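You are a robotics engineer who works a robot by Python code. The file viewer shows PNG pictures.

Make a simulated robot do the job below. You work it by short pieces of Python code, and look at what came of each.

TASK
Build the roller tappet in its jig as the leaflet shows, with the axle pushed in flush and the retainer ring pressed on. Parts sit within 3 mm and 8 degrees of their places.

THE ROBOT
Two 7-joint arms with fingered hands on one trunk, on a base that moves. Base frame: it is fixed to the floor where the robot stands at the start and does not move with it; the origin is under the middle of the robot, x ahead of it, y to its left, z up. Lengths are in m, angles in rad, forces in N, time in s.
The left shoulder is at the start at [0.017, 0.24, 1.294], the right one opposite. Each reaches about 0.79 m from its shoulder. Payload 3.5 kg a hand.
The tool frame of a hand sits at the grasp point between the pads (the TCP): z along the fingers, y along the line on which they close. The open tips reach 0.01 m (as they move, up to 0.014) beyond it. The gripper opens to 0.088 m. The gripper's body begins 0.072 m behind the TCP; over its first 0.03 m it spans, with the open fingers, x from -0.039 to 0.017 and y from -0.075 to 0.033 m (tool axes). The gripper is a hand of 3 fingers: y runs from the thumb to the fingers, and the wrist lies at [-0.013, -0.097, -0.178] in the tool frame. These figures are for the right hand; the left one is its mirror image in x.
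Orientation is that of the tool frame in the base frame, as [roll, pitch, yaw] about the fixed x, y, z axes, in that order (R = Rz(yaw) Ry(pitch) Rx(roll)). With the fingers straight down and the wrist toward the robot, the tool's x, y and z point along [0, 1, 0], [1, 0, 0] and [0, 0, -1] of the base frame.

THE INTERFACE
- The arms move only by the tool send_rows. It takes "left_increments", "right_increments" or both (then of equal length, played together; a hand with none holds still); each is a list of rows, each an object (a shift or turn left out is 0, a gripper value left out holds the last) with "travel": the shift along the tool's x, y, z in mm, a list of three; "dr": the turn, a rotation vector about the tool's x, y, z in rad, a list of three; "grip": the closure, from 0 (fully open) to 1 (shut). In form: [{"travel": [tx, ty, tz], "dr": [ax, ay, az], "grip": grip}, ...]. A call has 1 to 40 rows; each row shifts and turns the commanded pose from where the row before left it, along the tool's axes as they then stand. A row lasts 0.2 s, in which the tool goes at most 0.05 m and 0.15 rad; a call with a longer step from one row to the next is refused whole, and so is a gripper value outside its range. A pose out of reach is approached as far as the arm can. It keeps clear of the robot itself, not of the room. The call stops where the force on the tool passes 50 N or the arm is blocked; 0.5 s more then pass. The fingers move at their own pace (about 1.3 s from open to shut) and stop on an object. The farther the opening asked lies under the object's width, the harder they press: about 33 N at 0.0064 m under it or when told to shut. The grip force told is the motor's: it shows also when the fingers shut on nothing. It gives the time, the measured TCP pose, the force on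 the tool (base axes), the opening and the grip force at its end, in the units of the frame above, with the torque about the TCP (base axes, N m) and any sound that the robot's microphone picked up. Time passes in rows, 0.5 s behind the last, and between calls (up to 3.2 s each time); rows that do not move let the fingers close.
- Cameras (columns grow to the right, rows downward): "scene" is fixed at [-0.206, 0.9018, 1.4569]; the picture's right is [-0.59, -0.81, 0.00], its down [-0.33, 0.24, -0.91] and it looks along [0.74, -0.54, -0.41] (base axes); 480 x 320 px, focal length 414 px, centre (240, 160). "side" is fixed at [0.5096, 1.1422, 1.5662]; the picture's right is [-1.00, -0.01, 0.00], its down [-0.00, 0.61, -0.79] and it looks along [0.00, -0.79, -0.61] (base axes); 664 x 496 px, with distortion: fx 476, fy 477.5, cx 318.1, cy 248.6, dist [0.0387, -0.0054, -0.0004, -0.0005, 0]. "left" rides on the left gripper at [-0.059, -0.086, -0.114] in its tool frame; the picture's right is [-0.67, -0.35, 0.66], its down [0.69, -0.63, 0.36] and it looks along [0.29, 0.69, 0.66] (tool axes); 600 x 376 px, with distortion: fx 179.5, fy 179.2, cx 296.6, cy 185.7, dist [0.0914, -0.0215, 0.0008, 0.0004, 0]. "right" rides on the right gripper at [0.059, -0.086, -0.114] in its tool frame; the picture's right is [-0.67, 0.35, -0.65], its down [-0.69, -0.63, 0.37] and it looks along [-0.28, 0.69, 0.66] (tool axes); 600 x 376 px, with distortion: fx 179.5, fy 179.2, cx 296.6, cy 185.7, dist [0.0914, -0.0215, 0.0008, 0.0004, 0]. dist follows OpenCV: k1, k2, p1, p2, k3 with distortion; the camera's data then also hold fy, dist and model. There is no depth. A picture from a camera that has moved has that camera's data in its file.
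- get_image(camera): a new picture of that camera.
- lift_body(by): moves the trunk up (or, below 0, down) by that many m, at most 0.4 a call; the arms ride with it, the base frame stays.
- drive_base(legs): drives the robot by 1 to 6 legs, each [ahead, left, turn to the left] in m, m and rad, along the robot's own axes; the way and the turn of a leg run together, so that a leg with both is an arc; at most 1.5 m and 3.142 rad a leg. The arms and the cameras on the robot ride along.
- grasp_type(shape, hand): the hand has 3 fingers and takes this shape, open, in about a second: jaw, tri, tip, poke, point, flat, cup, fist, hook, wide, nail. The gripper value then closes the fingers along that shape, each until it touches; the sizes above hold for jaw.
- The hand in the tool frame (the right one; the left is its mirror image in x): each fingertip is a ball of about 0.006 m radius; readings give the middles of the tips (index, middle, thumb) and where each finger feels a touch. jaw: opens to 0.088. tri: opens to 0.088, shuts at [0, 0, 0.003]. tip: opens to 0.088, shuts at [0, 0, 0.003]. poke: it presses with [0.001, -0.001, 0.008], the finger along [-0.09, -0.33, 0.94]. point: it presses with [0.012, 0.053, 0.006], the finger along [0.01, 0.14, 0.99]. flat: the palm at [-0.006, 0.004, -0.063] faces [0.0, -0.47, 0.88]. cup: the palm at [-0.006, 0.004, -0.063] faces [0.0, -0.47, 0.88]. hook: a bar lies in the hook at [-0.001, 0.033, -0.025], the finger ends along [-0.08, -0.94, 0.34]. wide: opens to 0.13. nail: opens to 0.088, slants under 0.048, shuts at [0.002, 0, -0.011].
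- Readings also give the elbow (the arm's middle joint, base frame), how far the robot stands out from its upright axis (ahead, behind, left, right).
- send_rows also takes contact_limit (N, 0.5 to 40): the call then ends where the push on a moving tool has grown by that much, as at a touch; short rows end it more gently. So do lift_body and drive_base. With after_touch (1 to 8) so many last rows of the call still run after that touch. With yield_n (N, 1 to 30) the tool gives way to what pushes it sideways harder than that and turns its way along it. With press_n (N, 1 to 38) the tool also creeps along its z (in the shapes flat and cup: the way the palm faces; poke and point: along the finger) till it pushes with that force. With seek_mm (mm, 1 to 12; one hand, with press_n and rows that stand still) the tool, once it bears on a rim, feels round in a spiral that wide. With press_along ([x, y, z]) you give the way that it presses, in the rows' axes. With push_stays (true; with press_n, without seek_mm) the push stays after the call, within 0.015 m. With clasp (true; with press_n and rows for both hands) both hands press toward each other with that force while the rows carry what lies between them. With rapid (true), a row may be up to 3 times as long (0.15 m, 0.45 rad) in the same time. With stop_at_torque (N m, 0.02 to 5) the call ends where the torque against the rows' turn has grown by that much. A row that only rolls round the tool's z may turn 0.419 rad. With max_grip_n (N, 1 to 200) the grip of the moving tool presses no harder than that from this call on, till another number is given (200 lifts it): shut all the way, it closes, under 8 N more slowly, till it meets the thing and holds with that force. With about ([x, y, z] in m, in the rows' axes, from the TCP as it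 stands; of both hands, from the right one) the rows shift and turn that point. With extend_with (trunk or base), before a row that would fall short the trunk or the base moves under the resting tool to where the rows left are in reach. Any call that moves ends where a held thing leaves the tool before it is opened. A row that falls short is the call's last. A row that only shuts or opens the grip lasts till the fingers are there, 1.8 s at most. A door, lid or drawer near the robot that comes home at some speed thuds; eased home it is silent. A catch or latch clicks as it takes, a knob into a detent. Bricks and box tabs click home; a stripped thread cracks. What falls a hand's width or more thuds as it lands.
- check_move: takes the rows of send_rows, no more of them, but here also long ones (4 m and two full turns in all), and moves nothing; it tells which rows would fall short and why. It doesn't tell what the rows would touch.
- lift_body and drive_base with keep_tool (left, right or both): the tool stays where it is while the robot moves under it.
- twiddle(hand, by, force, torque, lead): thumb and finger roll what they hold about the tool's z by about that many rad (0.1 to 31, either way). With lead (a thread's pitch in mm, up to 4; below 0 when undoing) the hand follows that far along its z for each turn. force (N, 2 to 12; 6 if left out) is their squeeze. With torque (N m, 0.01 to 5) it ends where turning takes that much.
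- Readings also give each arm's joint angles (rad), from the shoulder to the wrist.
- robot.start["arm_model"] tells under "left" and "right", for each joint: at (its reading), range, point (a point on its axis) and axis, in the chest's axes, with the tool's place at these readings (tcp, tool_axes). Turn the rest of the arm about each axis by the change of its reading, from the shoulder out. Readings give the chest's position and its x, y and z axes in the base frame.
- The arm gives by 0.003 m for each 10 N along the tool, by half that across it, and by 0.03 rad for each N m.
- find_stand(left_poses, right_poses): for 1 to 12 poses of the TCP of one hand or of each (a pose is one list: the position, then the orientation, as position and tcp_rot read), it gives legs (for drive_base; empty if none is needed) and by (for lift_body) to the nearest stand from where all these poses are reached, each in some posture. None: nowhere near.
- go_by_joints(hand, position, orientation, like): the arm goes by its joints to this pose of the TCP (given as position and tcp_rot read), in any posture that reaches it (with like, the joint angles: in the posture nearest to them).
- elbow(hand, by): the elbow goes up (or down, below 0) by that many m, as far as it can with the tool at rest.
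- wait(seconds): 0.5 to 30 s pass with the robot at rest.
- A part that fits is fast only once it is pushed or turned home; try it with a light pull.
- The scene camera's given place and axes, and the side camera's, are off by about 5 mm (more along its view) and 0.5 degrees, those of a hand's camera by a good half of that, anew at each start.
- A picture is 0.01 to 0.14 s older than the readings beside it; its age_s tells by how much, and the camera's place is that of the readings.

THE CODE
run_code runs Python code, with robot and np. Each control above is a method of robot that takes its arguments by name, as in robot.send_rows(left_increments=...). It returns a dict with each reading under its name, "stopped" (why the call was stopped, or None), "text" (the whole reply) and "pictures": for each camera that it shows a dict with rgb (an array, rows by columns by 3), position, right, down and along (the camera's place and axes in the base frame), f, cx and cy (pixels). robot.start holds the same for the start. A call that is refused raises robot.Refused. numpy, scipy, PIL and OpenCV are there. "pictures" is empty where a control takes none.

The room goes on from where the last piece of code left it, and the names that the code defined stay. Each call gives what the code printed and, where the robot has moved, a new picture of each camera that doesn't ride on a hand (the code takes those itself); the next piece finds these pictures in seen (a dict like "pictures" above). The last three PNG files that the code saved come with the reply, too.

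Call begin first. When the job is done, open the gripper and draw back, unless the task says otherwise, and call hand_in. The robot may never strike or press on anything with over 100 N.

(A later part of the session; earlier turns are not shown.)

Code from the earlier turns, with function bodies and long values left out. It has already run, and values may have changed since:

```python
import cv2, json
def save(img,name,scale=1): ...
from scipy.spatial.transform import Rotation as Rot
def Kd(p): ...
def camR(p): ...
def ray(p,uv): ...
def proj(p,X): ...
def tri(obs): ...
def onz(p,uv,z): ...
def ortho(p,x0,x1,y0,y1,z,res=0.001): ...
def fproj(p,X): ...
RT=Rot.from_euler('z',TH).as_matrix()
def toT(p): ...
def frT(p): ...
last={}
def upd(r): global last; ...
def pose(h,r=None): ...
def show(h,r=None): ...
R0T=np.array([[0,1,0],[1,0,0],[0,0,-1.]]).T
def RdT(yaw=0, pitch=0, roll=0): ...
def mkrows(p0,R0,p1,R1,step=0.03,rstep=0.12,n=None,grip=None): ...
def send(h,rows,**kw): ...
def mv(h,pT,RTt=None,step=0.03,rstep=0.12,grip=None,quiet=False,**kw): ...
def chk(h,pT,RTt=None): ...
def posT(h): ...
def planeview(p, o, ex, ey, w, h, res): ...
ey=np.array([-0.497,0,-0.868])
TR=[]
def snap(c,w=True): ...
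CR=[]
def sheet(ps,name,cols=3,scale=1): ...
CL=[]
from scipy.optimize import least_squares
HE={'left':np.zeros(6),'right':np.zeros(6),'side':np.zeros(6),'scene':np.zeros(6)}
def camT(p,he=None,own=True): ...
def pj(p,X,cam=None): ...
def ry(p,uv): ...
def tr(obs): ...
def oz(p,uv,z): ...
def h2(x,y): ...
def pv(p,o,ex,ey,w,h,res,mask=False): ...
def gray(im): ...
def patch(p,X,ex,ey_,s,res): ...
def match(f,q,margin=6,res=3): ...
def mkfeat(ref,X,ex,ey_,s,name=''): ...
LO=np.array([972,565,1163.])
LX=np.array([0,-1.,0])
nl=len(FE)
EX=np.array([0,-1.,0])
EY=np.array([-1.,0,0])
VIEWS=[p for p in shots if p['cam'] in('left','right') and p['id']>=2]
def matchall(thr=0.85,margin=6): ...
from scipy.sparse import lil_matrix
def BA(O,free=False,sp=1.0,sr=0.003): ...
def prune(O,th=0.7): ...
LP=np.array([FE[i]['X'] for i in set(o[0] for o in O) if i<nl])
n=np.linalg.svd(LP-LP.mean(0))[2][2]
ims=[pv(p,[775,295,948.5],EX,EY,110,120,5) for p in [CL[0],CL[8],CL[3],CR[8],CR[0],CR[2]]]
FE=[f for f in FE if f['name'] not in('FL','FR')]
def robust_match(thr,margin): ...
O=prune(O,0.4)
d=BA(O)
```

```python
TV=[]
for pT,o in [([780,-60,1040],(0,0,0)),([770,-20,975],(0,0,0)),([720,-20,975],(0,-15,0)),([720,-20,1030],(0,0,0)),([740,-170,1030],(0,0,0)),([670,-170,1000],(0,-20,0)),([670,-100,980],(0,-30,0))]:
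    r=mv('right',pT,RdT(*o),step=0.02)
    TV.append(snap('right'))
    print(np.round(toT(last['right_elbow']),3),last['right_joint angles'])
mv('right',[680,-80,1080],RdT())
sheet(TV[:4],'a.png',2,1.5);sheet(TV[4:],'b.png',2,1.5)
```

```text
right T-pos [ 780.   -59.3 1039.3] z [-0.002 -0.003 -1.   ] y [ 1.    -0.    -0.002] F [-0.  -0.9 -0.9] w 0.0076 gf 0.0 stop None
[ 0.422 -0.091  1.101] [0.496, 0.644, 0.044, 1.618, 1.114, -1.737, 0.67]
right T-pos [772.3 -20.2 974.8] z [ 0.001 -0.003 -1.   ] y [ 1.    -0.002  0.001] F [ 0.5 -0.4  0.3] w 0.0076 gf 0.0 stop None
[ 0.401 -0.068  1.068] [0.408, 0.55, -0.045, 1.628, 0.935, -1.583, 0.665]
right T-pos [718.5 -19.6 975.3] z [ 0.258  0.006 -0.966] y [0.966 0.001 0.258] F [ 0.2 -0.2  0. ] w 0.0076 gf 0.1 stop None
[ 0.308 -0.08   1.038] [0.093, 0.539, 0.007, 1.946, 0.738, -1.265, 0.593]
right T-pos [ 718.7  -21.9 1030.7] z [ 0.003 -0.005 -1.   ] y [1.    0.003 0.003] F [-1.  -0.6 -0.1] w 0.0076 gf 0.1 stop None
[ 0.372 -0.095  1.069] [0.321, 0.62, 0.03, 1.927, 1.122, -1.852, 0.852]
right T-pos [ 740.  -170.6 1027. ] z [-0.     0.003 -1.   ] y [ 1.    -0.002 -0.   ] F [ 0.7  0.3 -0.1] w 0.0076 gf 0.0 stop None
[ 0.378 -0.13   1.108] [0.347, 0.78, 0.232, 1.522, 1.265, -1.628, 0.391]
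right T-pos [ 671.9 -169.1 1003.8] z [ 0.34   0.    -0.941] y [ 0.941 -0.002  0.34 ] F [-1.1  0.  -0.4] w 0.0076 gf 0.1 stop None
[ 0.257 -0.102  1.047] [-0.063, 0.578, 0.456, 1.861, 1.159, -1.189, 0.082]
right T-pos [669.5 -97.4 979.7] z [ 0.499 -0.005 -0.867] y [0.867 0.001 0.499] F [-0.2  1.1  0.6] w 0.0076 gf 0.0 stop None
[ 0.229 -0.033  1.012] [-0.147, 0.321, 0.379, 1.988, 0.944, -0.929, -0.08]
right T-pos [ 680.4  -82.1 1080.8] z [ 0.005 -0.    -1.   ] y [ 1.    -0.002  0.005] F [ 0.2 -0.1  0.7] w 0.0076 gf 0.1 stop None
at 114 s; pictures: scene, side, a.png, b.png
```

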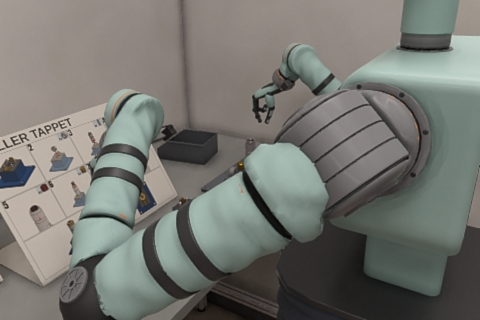

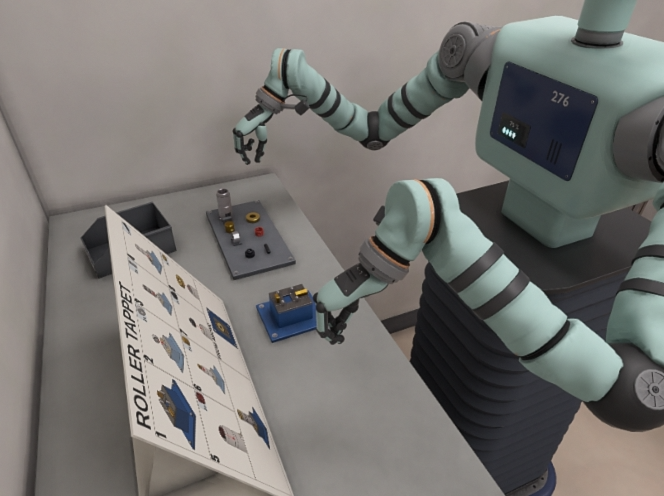

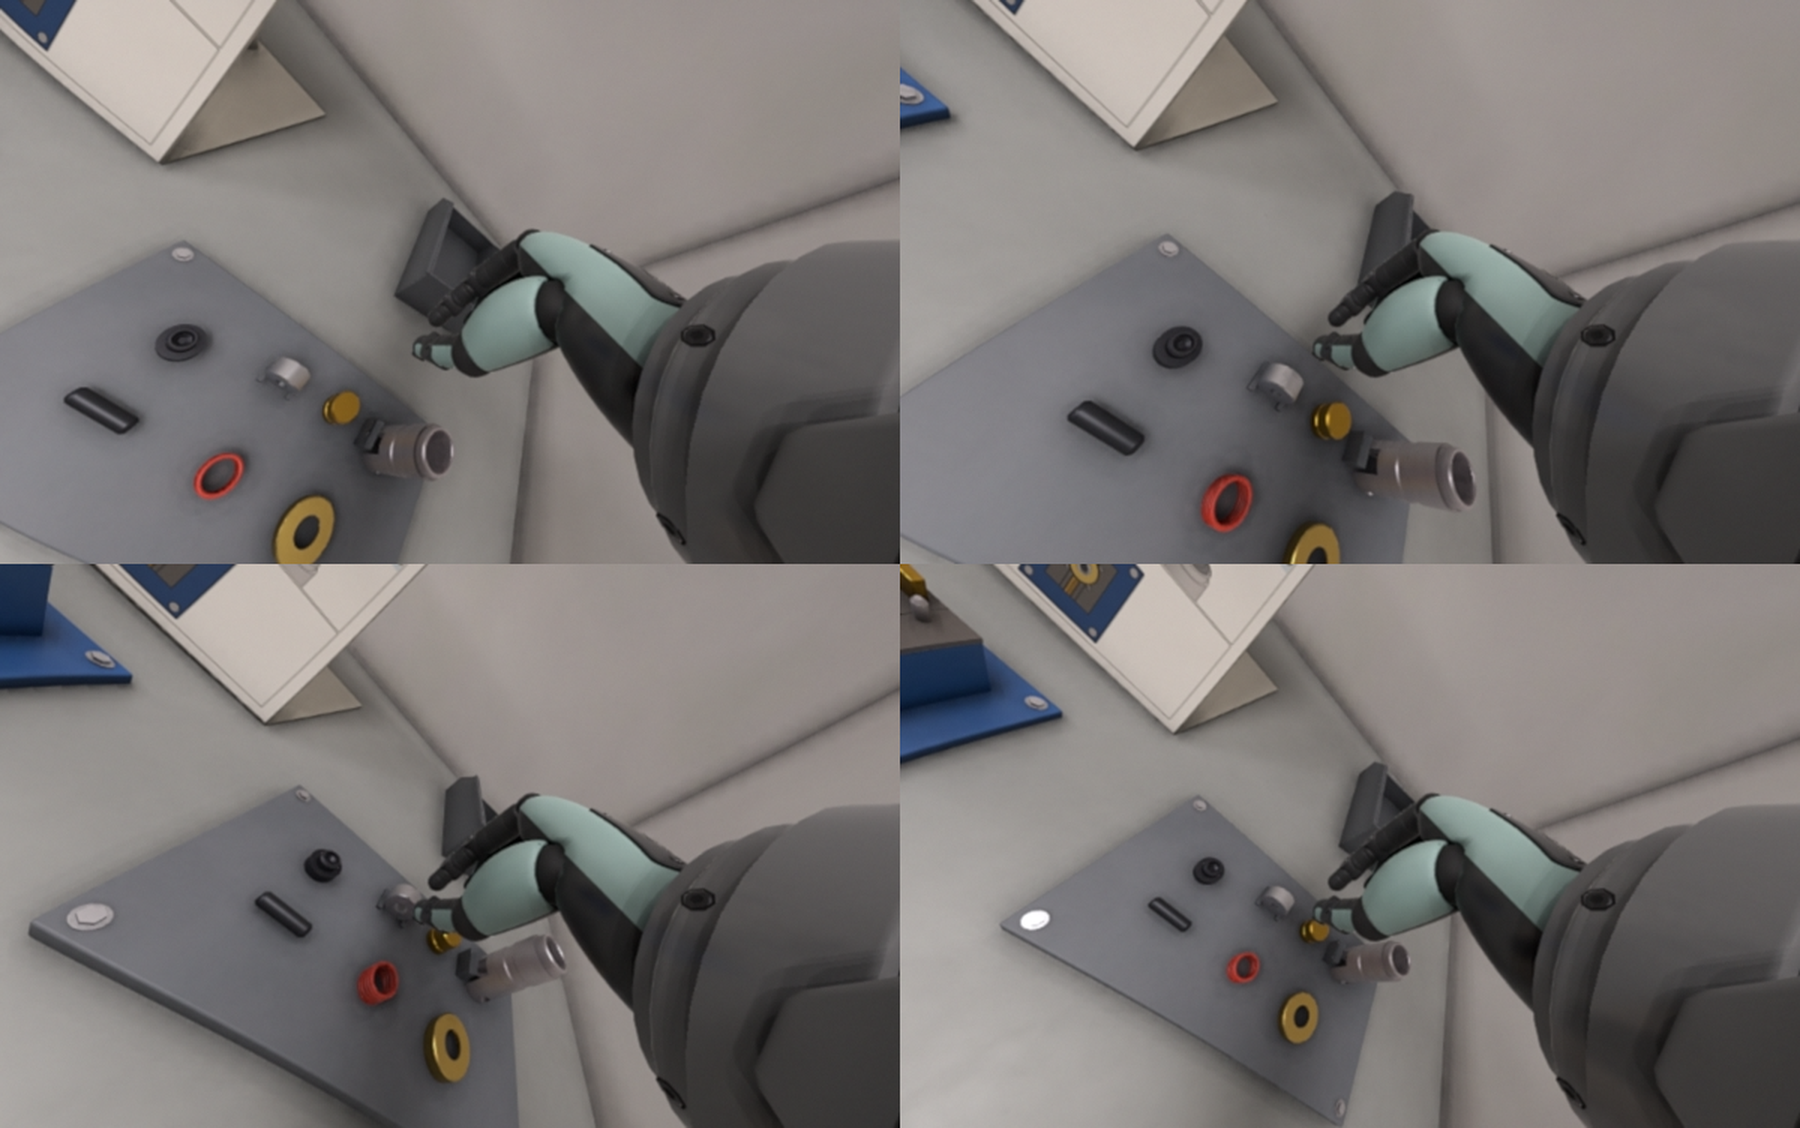

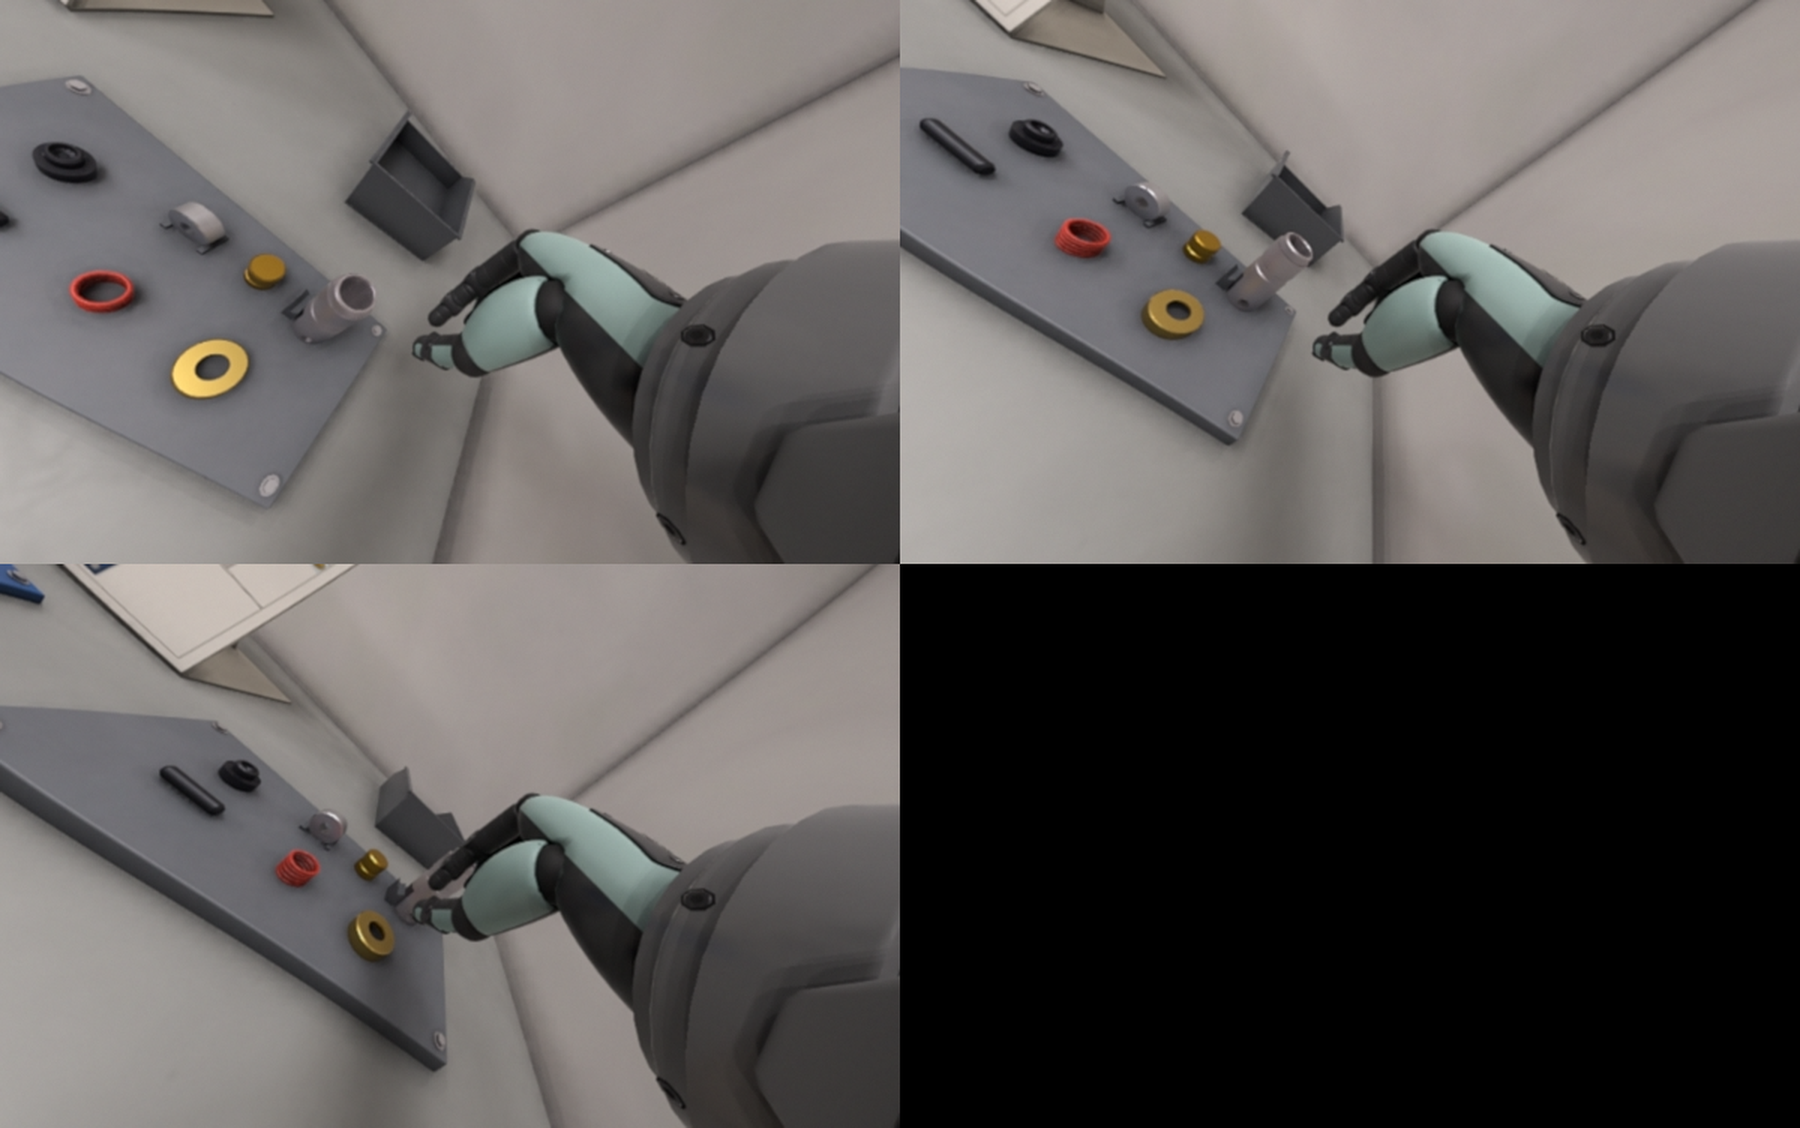

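```python
def h15(x,y): return ((x+.5)/1.5-.5,(y+.5)/1.5-.5)
FE=[f for f in FE if not f['name'].startswith('t')]
def T_(i,x,y):
    j=i%4; return (TV[i],h15(x-900*(j%2),y-564*(j//2)))
cand={'tFL':([T_(0,182,254),T_(1,1168,248),T_(3,1200,805),T_(4,79,86)],0,7),
'tNL':([T_(2,90,916),T_(3,1035,919)],3,7),
'tNR':([T_(3,1341,1108),T_(4,268,485),T_(5,1235,418),T_(6,439,1040)],4,7),
'xring':([T_(0,306,531),T_(2,452,1044),T_(3,1301,1017),T_(4,211,367),T_(5,1178,309)],4,12),
'xplg':([T_(0,345,407),T_(1,1337,420),T_(4,268,267),T_(5,1207,241)],4,11),
'xspr':([T_(0,219,475),T_(3,1246,965),T_(4,101,288),T_(5,1085,232)],0,12),
'xaxle':([T_(0,101,410),T_(1,1106,427),T_(2,284,914),T_(3,1170,914),T_(5,957,146)],0,19),
'xseat':([T_(0,183,338),T_(1,1184,343),T_(2,330,860),T_(4,66,154),T_(5,1040,129)],0,7),
'xbody':([T_(0,438,451),T_(1,1462,478),T_(3,1399,961),T_(4,355,295),T_(5,1298,247)],4,13)}
for k,(obs,ri,s) in cand.items():
    X,e=tr(obs);print(k,X,np.abs(e).max())
    FE.append(mkfeat(TV[ri],X,EX,EY,s,k))
# leaflet lower right corner region
for c,ref in [((400,283),CL[4]),((392,283),TV[1])]:
    X=LO+c[0]*LX+c[1]*ey; X=X-n*((X-LP.mean(0))@n)
    FE.append(mkfeat(ref,X,LX,ey,14,'leafc'))
VIEWS+=TV
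O=matchall(0.88,4);print(len(O),np.bincount([o[1] for o in O]))
_BAsrc=None
d=BA(O,sp=0.7,sr=0.0013)
```

```text
tFL [778.79  78.74 911.74] 0.8
tNL [657.46  80.1  904.64] 0.2
tNR [ 656.1  -173.19  912.64] 1.2
xring [ 687.69 -100.39  920.98] 1.7
xplg [751.74 -75.09 929.56] 1.0
xspr [692.34 -35.3  923.04] 2.1
xaxle [693.68  30.61 915.22] 1.4
xseat [735.41  33.31 923.23] 2.2
xbody [ 746.43 -127.61  987.49] 1.4
1397 [55 65 60 67 58 55 59  5  3 53 38 68 57 66 70 31 46 35 59 66 47 23 68 53 47 65 56  4  3  4  7  2  1  1]
rms px 0.0726595315903537 HE [ 4.16  0.52 -3.    3.63 -1.09 -6.23  5.12  6.82  0.84 -1.16  0.09 -5.65] sd [0.88 0.81 0.82 0.5  0.44 0.48 0.87 0.85 0.8  0.51 0.46 0.48]
at 114 s; pictures: none, as the robot has not moved
```

```python
for p in TV+TR: p.pop('fix',None)
class VV:
    def __init__(s,p,X,size=50,px=420,up=(0,0,1),gain=1.0,gam=0.75):
        s.p=p;o,R=camT(p);s.o=o;X=np.array(X,float);w=X-o;D=np.linalg.norm(w);w/=D
        up=np.array(up,float)
        if abs(w@up)>0.93: up=np.array([1.,0,0])
        r=np.cross(w,up);r/=np.linalg.norm(r);dn=np.cross(w,r)
        s.R=np.array([r,dn,w]).T;s.f=px*D/size;s.c=(px-1)/2;s.px=px
        a=(np.arange(px)-s.c)/s.f;A,B=np.meshgrid(a,a)
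        P3=o+100*(np.stack([A.ravel(),B.ravel(),np.ones(A.size)],1)@s.R.T)
        uv=pj(p,P3).reshape(px,px,2).astype(np.float32)
        im=cv2.remap(np.ascontiguousarray(p['rgb']),uv[...,0],uv[...,1],cv2.INTER_LANCZOS4)
        s.im=np.clip(255*(im/255.*gain)**gam,0,255).astype(np.uint8)
    def pj(s,X):
        Xc=(np.atleast_2d(np.array(X,float))-s.o)@s.R; return Xc[:,:2]/Xc[:,2:]*s.f+s.c
    def uv(s,x,y):
        return (s.p,pj(s.p,s.o+100*s.R@np.array([(x-s.c)/s.f,(y-s.c)/s.f,1]))[0])
    def draw(s,curves,col=(0,255,0)):
        for c in curves:
            q=s.pj(c)
            for a in q:
                if 0<=a[0]<s.px and 0<=a[1]<s.px: cv2.circle(s.im,(int(round(a[0]*8)),int(round(a[1]*8))),6,col,-1,cv2.LINE_AA,3)
        return s
def circ(c,r,ax=(0,0,1),n=28):
    ax=np.array(ax,float);ax/=np.linalg.norm(ax);a=np.cross(ax,[0.3,0.9,0.1]);a/=np.linalg.norm(a);b=np.cross(ax,a)
    t=np.linspace(0,2*np.pi,n,endpoint=False)
    return np.array(c,float)+r*(np.outer(np.cos(t),a)+np.outer(np.sin(t),b))
def seg(a,b,n=10): return np.linspace(np.array(a,float),np.array(b,float),n)
def multi(ps,X,size,name,curves=(),cols=4,px=420,**kw):
    vs=[VV(p,X,size,px,**kw).draw(curves) for p in ps]
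    sheet([v.im for v in vs],name,cols); return vs
vs=multi(TV+[CL[5]],[748,-25,922],50,'a.png')
vb=multi(TV+[CL[3]],[746,-127,950],100,'b.png')
```

```text
at 114 s; pictures: a.png, b.png
```

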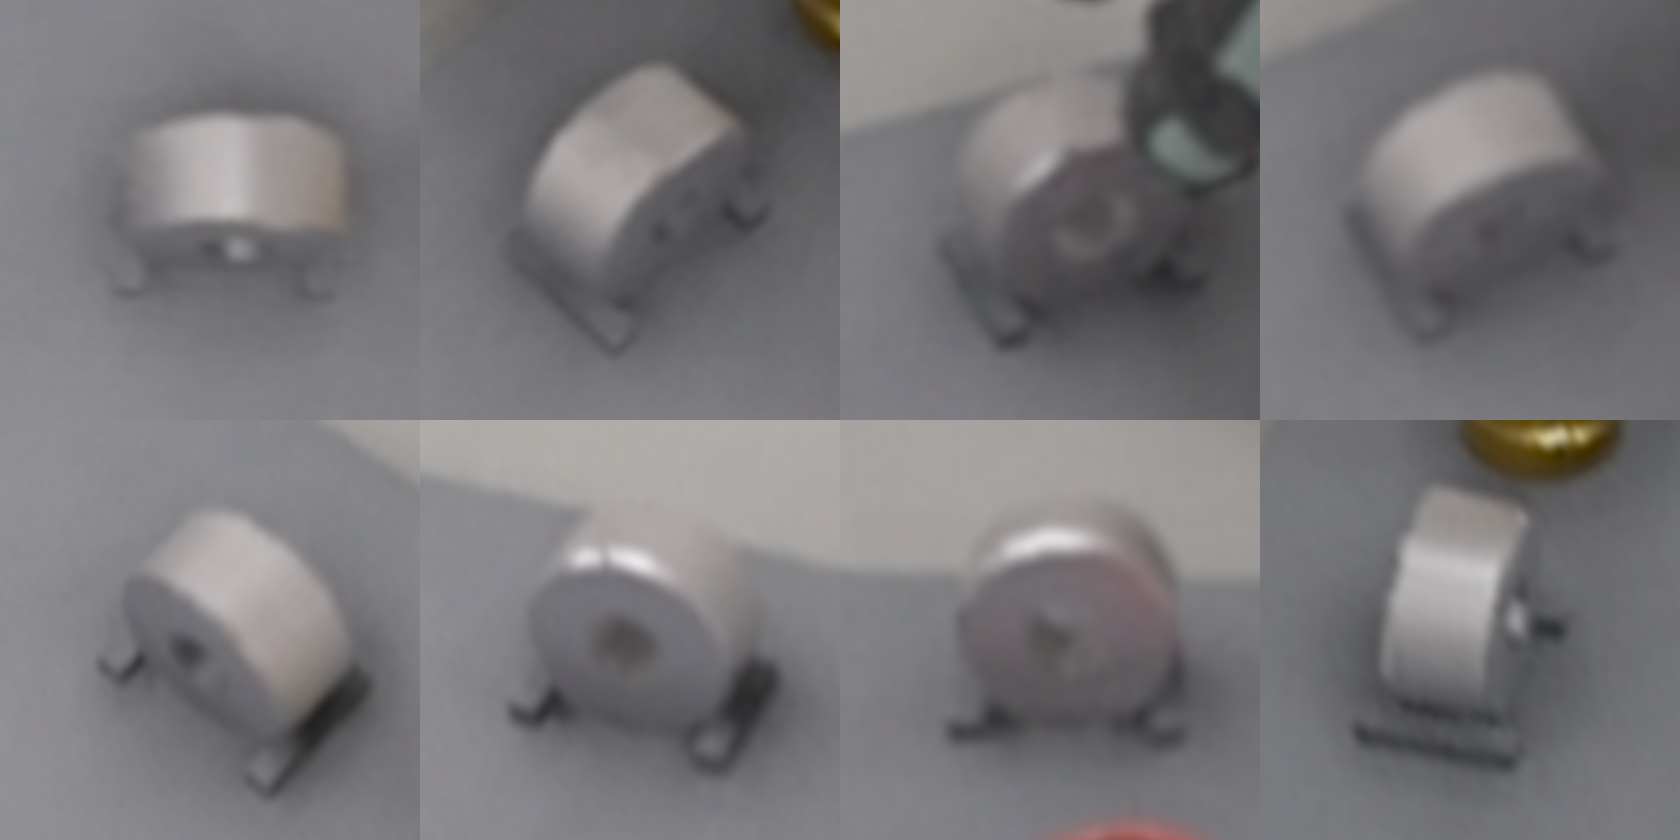

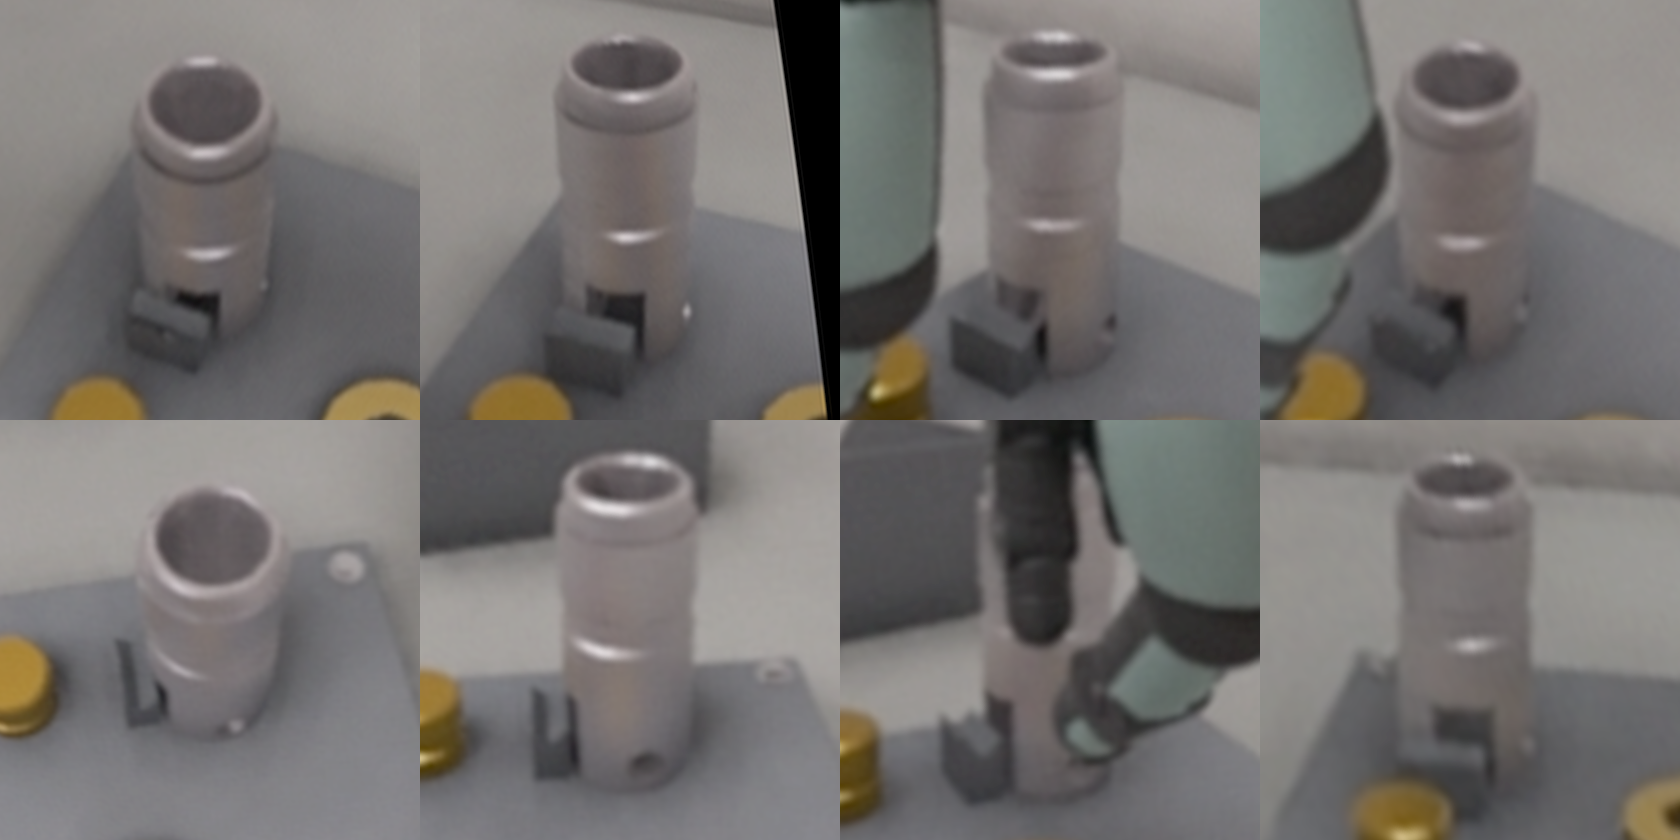

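```python
def pk_(vs,pts,cols=4):
    out=[]
    for x,y in pts:
        px=vs[0].px;i=int(y//px)*cols+int(x//px);out.append(vs[i].uv(x%px,y%px))
    return out
print('roller hole',tr(pk_(vs,[(1090,222),(622,640),(1065,638),(198,662),(232,250),(1520,620)])))
print('body top',tr(pk_(vb,[(206,107),(627,68),(1056,55),(1468,77),(213,542),(628,485),(1465,482)])))
print('body hole',tr(pk_(vb,[(643,766),(1108,328),(1521,312),(1526,743)])))
def cylx(c,r,w,ax): 
    ax=np.array(ax,float);return [circ(np.array(c)-ax*w/2,r,ax),circ(np.array(c)+ax*w/2,r,ax)]
ROL=np.array([749.5,-25.3,925])
vs=multi(TV+[CL[5]],[748,-25,922],50,'a.png',cylx(ROL,13,13,(1,0,0))+[circ(ROL-[6.5,0,0],4,(1,0,0),12)])
B=np.array([746.4,-127.6,0])
vb=multi(TV+[CL[3]],[746,-127,950],100,'b.png',[circ(B+[0,0,987.5],11.5),circ(B+[0,0,980],15.5),circ(B+[0,0,912],15.5),circ(B+[-15.5,0,920],4,(1,0,0),12)])
```

```text
roller hole (array([742.55, -27.12, 923.9 ]), [array([-0.2, -0.5]), array([0.4, 1. ]), array([ 0.1, -0. ]), array([-0.9, -0.2]), array([-0.4, -0. ]), array([ 0.2, -0.5])])
body top (array([ 746.57, -127.54,  987.99]), [array([0.7, 0.6]), array([-0. ,  0.3]), array([-0.9, -1.3]), array([-0.6,  0.2]), array([-0.1, -0.3]), array([0.8, 0.2]), array([ 0.3, -0.2])])
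body hole (array([ 731.63, -129.66,  919.74]), [array([0.6, 0.3]), array([-1.5, -1.3]), array([-0.1,  0.3]), array([ 0.1, -0.8])])
at 114 s; pictures: a.png, b.png
```

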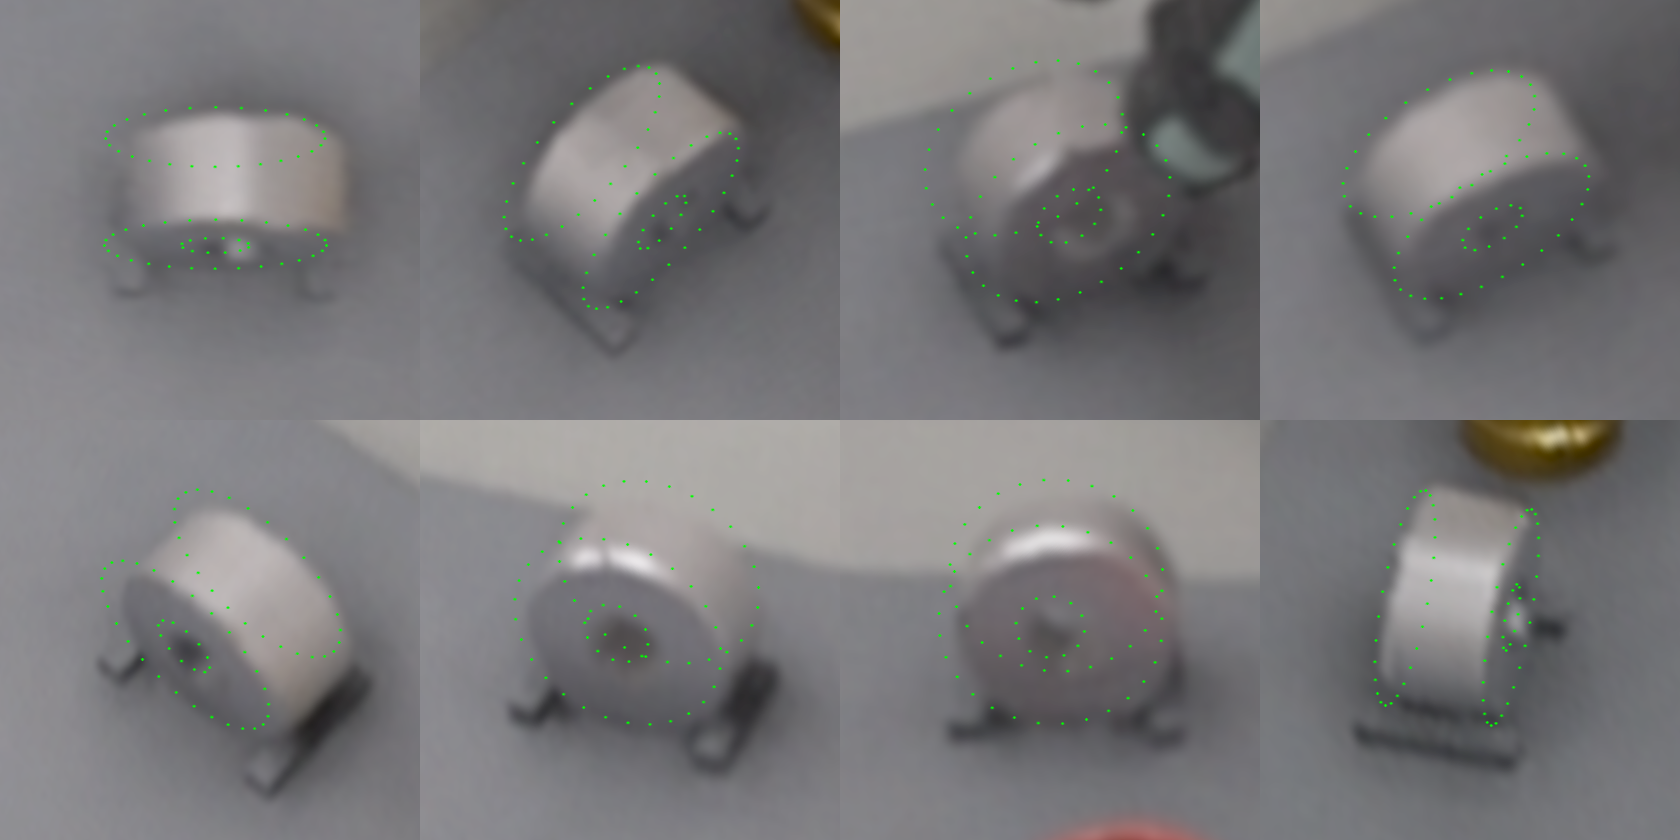

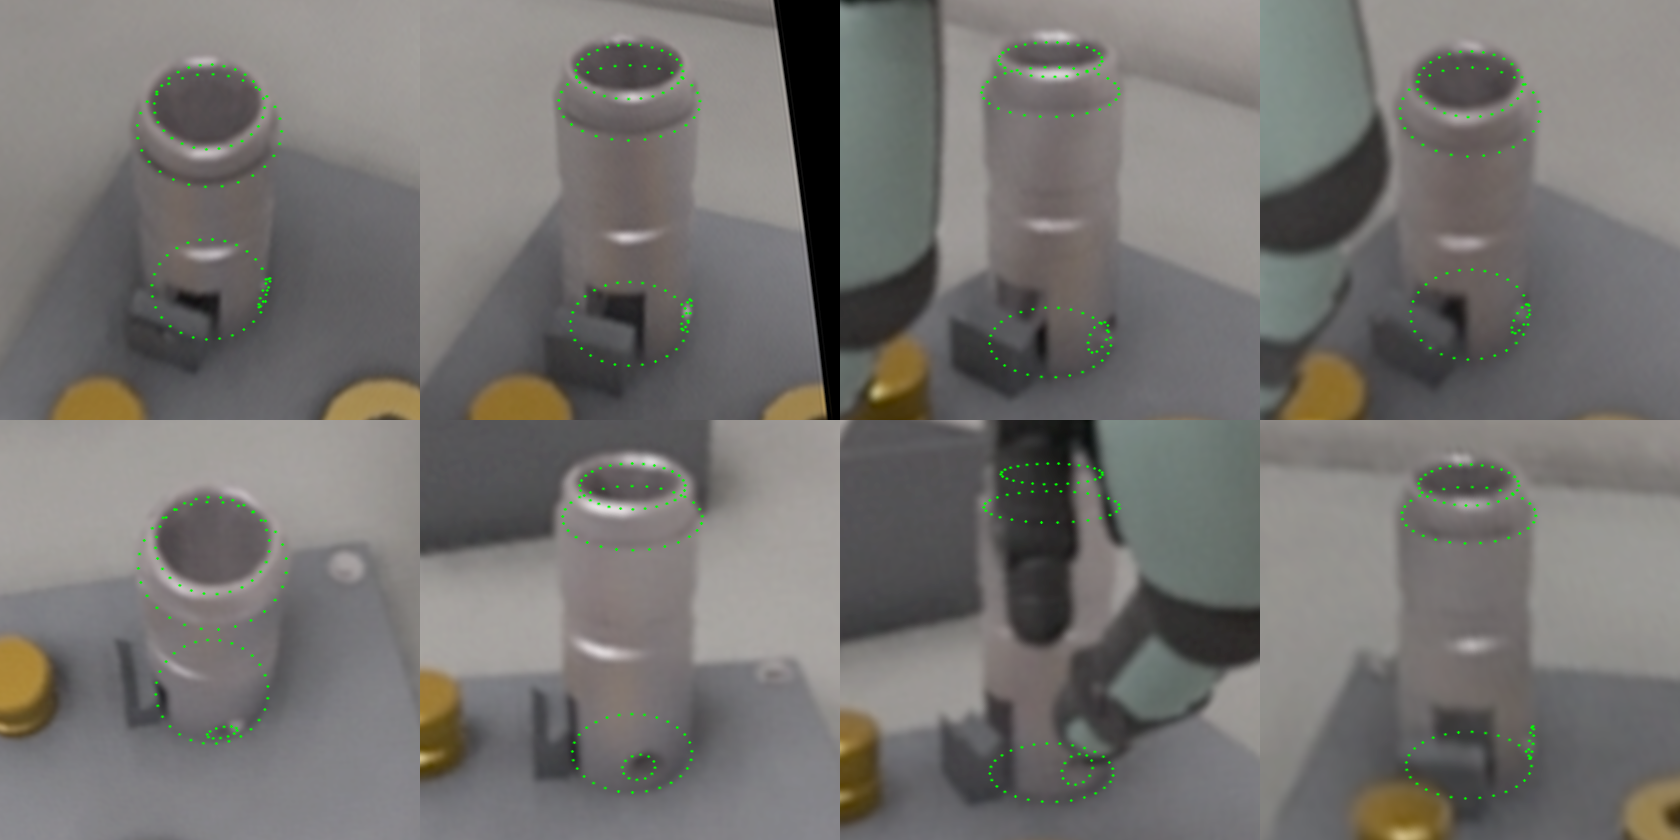

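```python
FE=[f for f in FE if not f['name'].startswith('x')]
good=set(id(f) for f in FE if f['name'] in('leaf','sNL','sFL','sNR','NL','NR'))
MAP=[f for f in FE if id(f) in good]
LPm=np.array([f['X'] for f in MAP if f['name']=='leaf']);cL=np.median(LPm,0)
for _ in range(3):
    dist=(LPm-cL)@n; k=np.abs(dist-np.median(dist))<0.5; cL=LPm[k].mean(0); n=np.linalg.svd(LPm[k]-cL)[2][2]
MAP=[f for f in MAP if f['name']!='leaf' or abs((f['X']-cL)@n)<0.3]
print(len(MAP),n)
for f in MAP: f['tpl']=cv2.GaussianBlur(patch(f['ref'],f['Xr'](),f['ex'],f['ey'],f['s'],3)[0],(0,0),1.0)
def match2(f,q,margin,res=3):
    uv=pj(q,f['X'])[0]
    if not(5<uv[0]<595 and 5<uv[1]<371): return None
    im,mk=patch(q,f['X'],f['ex'],f['ey'],f['s']+margin,res)
    k=int(margin*res*0.7)
    if mk[k:-k,k:-k].min()==0: return None
    c=cv2.matchTemplate(cv2.GaussianBlur(im,(0,0),1.0),f['tpl'],cv2.TM_CCOEFF_NORMED)
    _,mx,_,(x,y)=cv2.minMaxLoc(c)
    if x in(0,c.shape[1]-1) or y in(0,c.shape[0]-1) or mx<0.87: return None
    dx=0.5*(c[y,x-1]-c[y,x+1])/(c[y,x-1]-2*c[y,x]+c[y,x+1]);dy=0.5*(c[y-1,x]-c[y+1,x])/(c[y-1,x]-2*c[y,x]+c[y+1,x])
    off=np.array([(x+dx)/res-margin,(y+dy)/res-margin])
    return pj(q,f['X']+off[0]*f['ex']+off[1]*f['ey'])[0]
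def locate(p,quiet=False):
    p.pop('fix',None);o,R=camT(p);tcp=o+R@np.array([0.0,27.6,152])
    def cam(x):
        dR=Rot.from_rotvec(x[:3]/1000).as_matrix();return tcp+dR@(o-tcp)+x[3:],dR@R
    x=np.zeros(6)
    for margin in(4,2):
        ms=[(f,match2(f,p,margin)) for f in MAP];ms=[m for m in ms if m[1] is not None]
        if len(ms)<2: print('locate: few',len(ms));return None
        X=np.array([m[0]['X'] for m in ms]);U=np.array([m[1] for m in ms])
        sg=np.array([0.1 if m[0]['name']=='leaf' else 0.2 for m in ms])[:,None]
        def rs(x):
            r=(pj(p,X,cam(x))-U)/sg; r=r/(1+(r/2)**2)**0.35
            return np.concatenate([r.ravel(),x[:3]/1.5,x[3:]/0.8])
        s=least_squares(rs,x);x=s.x;p['fix']=cam(x)
    sd=np.sqrt(np.diag(np.linalg.inv(s.jac.T@s.jac)))
    if not quiet: print('locate',p['cam'],len(ms),'shift',x[3:].round(2),'rot',x[:3].round(1),'sd',sd[3:].round(2),'med px',np.median(np.abs(pj(p,X)-U)).round(3))
    return x
def tcpV(p):
    # TCP pose (T frame, mm) from the located camera
    o,R=camT(p);o0,R0=camT(p,own=False);pt,Rt=p['tcp'];pt=toT(pt)*1000;Rt=RT.T@Rt
    D=R@R0.T;return o+D@(pt-o0),D@Rt
def look(c,quiet=False,w=True):
    p=snap(c,w);locate(p,quiet)
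    if not quiet: print('  tcpV',tcpV(p)[0].round(2),'ypr',ypr(tcpV(p)[1]))
    return p
def ypr(R): return Rot.from_matrix(R@R0T.T).as_euler('ZYX',degrees=True).round(2)
chk('left',[780,380,970],RdT(-90))
mv('left',[760,420,1050],RdT(-60))
mv('left',[780,380,970],RdT(-90),step=0.02)
print(np.round(toT(last['left_elbow']),3),last['left_joint angles'])
mv('right',[700,150,1080],RdT(),grip=0.85)
mv('right',[717,232,1010],RdT(),step=0.02)
print(np.round(toT(last['right_elbow']),3),last['right_joint angles'])
a=look('left');b=look('right')
save(a['rgb'],'l.png',2);save(b['rgb'],'r.png',2)
print(last['right_fingertips'])
```

```text
104 [ 0.8652 -0.0008 -0.5015]
every row is in reach
left fingertips at the last pose, as now bent (base frame): [[0.563, 0.656, 0.971], [0.578, 0.657, 0.969], [0.573, 0.649, 0.973]]
left T-pos [ 761.4  418.1 1051.8] z [-0.003 -0.001 -1.   ] y [ 0.496 -0.869 -0.001] F [-0.2  0.4  0.1] w 0.0004 gf 32.9 stop None
left T-pos [779.2 380.8 969. ] z [-0.003  0.005 -1.   ] y [ 0.003 -1.    -0.005] F [-0.2 -0.7  0.3] w 0.0004 gf 33.2 stop None
[0.527 0.595 1.148] [0.949, 0.328, -0.543, 0.967, 1.789, -1.63, -0.641]
right T-pos [ 700.1  150.1 1078.6] z [-0.003 -0.003 -1.   ] y [ 1.    -0.    -0.003] F [ 0.4 -0.1  0.8] w 0.0116 gf 0.0 stop None
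right T-pos [ 715.1  233.7 1011. ] z [-0.002 -0.003 -1.   ] y [ 1.     0.002 -0.002] F [-0.   0.2 -0.1] w 0.0116 gf 0.0 stop None
[0.447 0.027 1.059] [0.585, 0.271, -0.545, 1.88, 0.824, -2.079, 1.452]
locate left 13 shift [ 0.08 -1.78  0.7 ] rot [-0.9  1.2  1.8] sd [0.11 0.06 0.14] med px 0.045
  tcpV [778.48 379.6  969.4 ] ypr [-89.75   0.1   -0.24]
locate right 51 shift [ 0.28 -0.5   0.87] rot [ 0.2  0.2 -0.1] sd [0.06 0.09 0.13] med px 0.038
  tcpV [ 715.59  233.3  1011.97] ypr [ 0.1   0.1  -0.05]
[[0.0009, 0.0122, 0.0027], [-0.0076, -0.0026, -0.0397], [0.0004, -0.0134, 0.0034]]
at 123 s; pictures: scene, side, l.png, r.png
```

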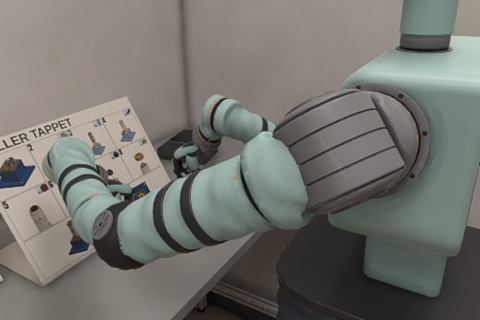

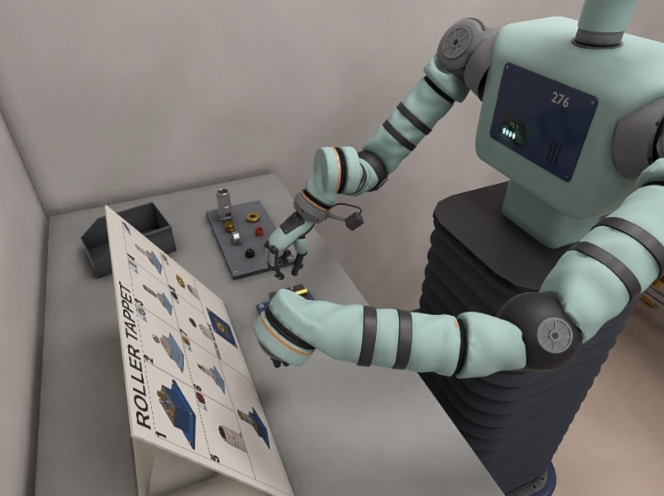

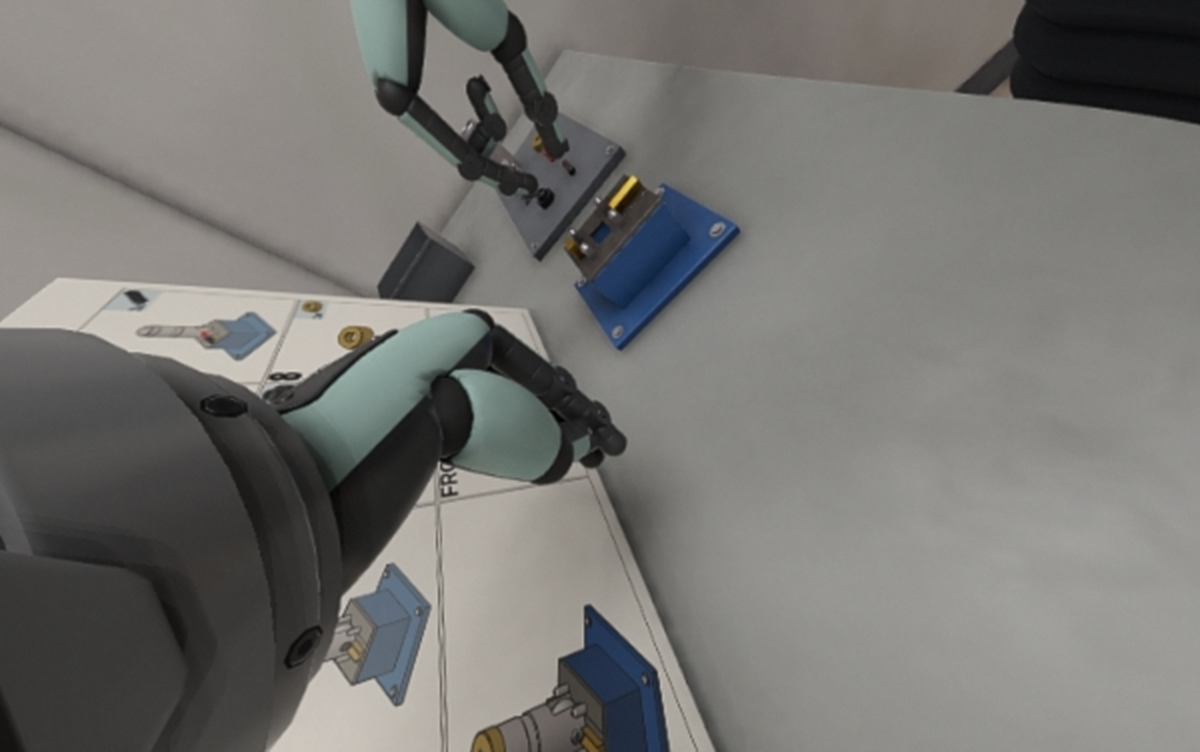

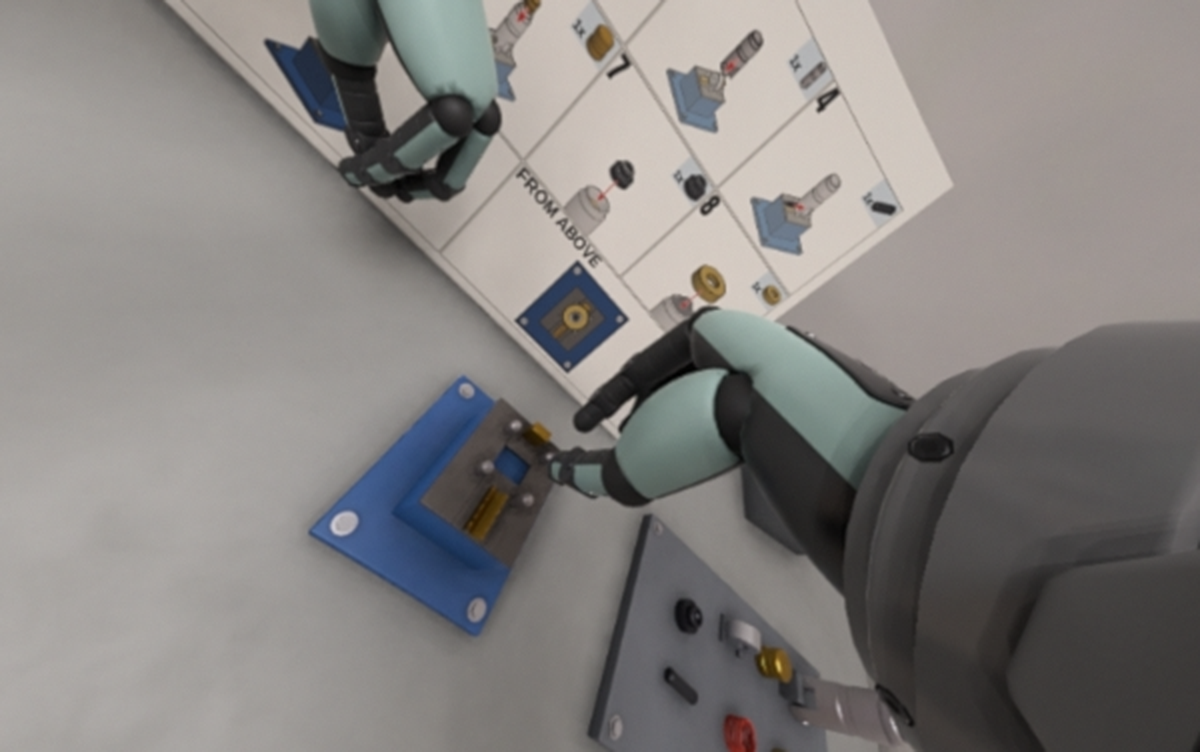

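```python
r=upd(robot.grasp_type(shape='fist',hand='left'))
mv('left',[775,345,945],RdT(-60),step=0.02,contact_limit=5)
mv('right',[717,232,980],RdT(),step=0.02)
def tipsT(p):
    o,R=tcpV(p);return o+p['tips']*1000@R.T
def ball(v,X,r=6):
    w=np.array(X)-v.o;return circ(X,r,w,20)
def both(X,size=70,curves=(),name='a.png',px=640,tips=False,quiet=False,cams=('left','right')):
    global A_,B_,VA,VB
    if 'left' in cams: A_=look('left',quiet)
    if 'right' in cams: B_=look('right',quiet,w='left' not in cams)
    return redraw(X,size,curves,name,px,tips)
def redraw(X,size=70,curves=(),name='a.png',px=640,tips=False):
    global VA,VB
    VA=VV(A_,X,size,px);VB=VV(B_,X,size,px)
    for v in(VA,VB):
        v.draw(curves)
        if tips: v.draw([ball(v,t) for t in tipsT(B_)],(255,255,0))
    sheet([VA.im,VB.im],name,2)
both([717,232,975],90,tips=True)
print(tipsT(B_))
save(A_['rgb'],'l.png',2)
```

```text
left T-pos [775.8 345.1 945.3] z [ 0.004  0.001 -1.   ] y [ 0.498 -0.867  0.001] F [-0.2  0.7  0.5] w 0.0804 gf 0.2 stop None
right T-pos [716.8 232.9 979.3] z [-0.002 -0.001 -1.   ] y [ 1.     0.002 -0.002] F [0.1 0.7 0.2] w 0.0116 gf 0.1 stop None
locate left 28 shift [ 0.48 -0.72  0.3 ] rot [ 0.3 -0.7 -0.3] sd [0.1  0.08 0.08] med px 0.037
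  tcpV [776.39 344.34 945.6 ] ypr [-60.13  -0.04   0.27]
locate right 40 shift [-0.63  0.61  0.86] rot [-0.4  0.6  1.4] sd [0.06 0.09 0.12] med px 0.035
  tcpV [716.32 233.15 979.76] ypr [ 0.18  0.12 -0.08]
[[ 728.5135  234.0885  977.0328]
 [ 713.832   225.6017 1019.4766]
 [ 702.9138  233.5071  976.3889]]
at 129 s; pictures: scene, side, a.png, l.png
```

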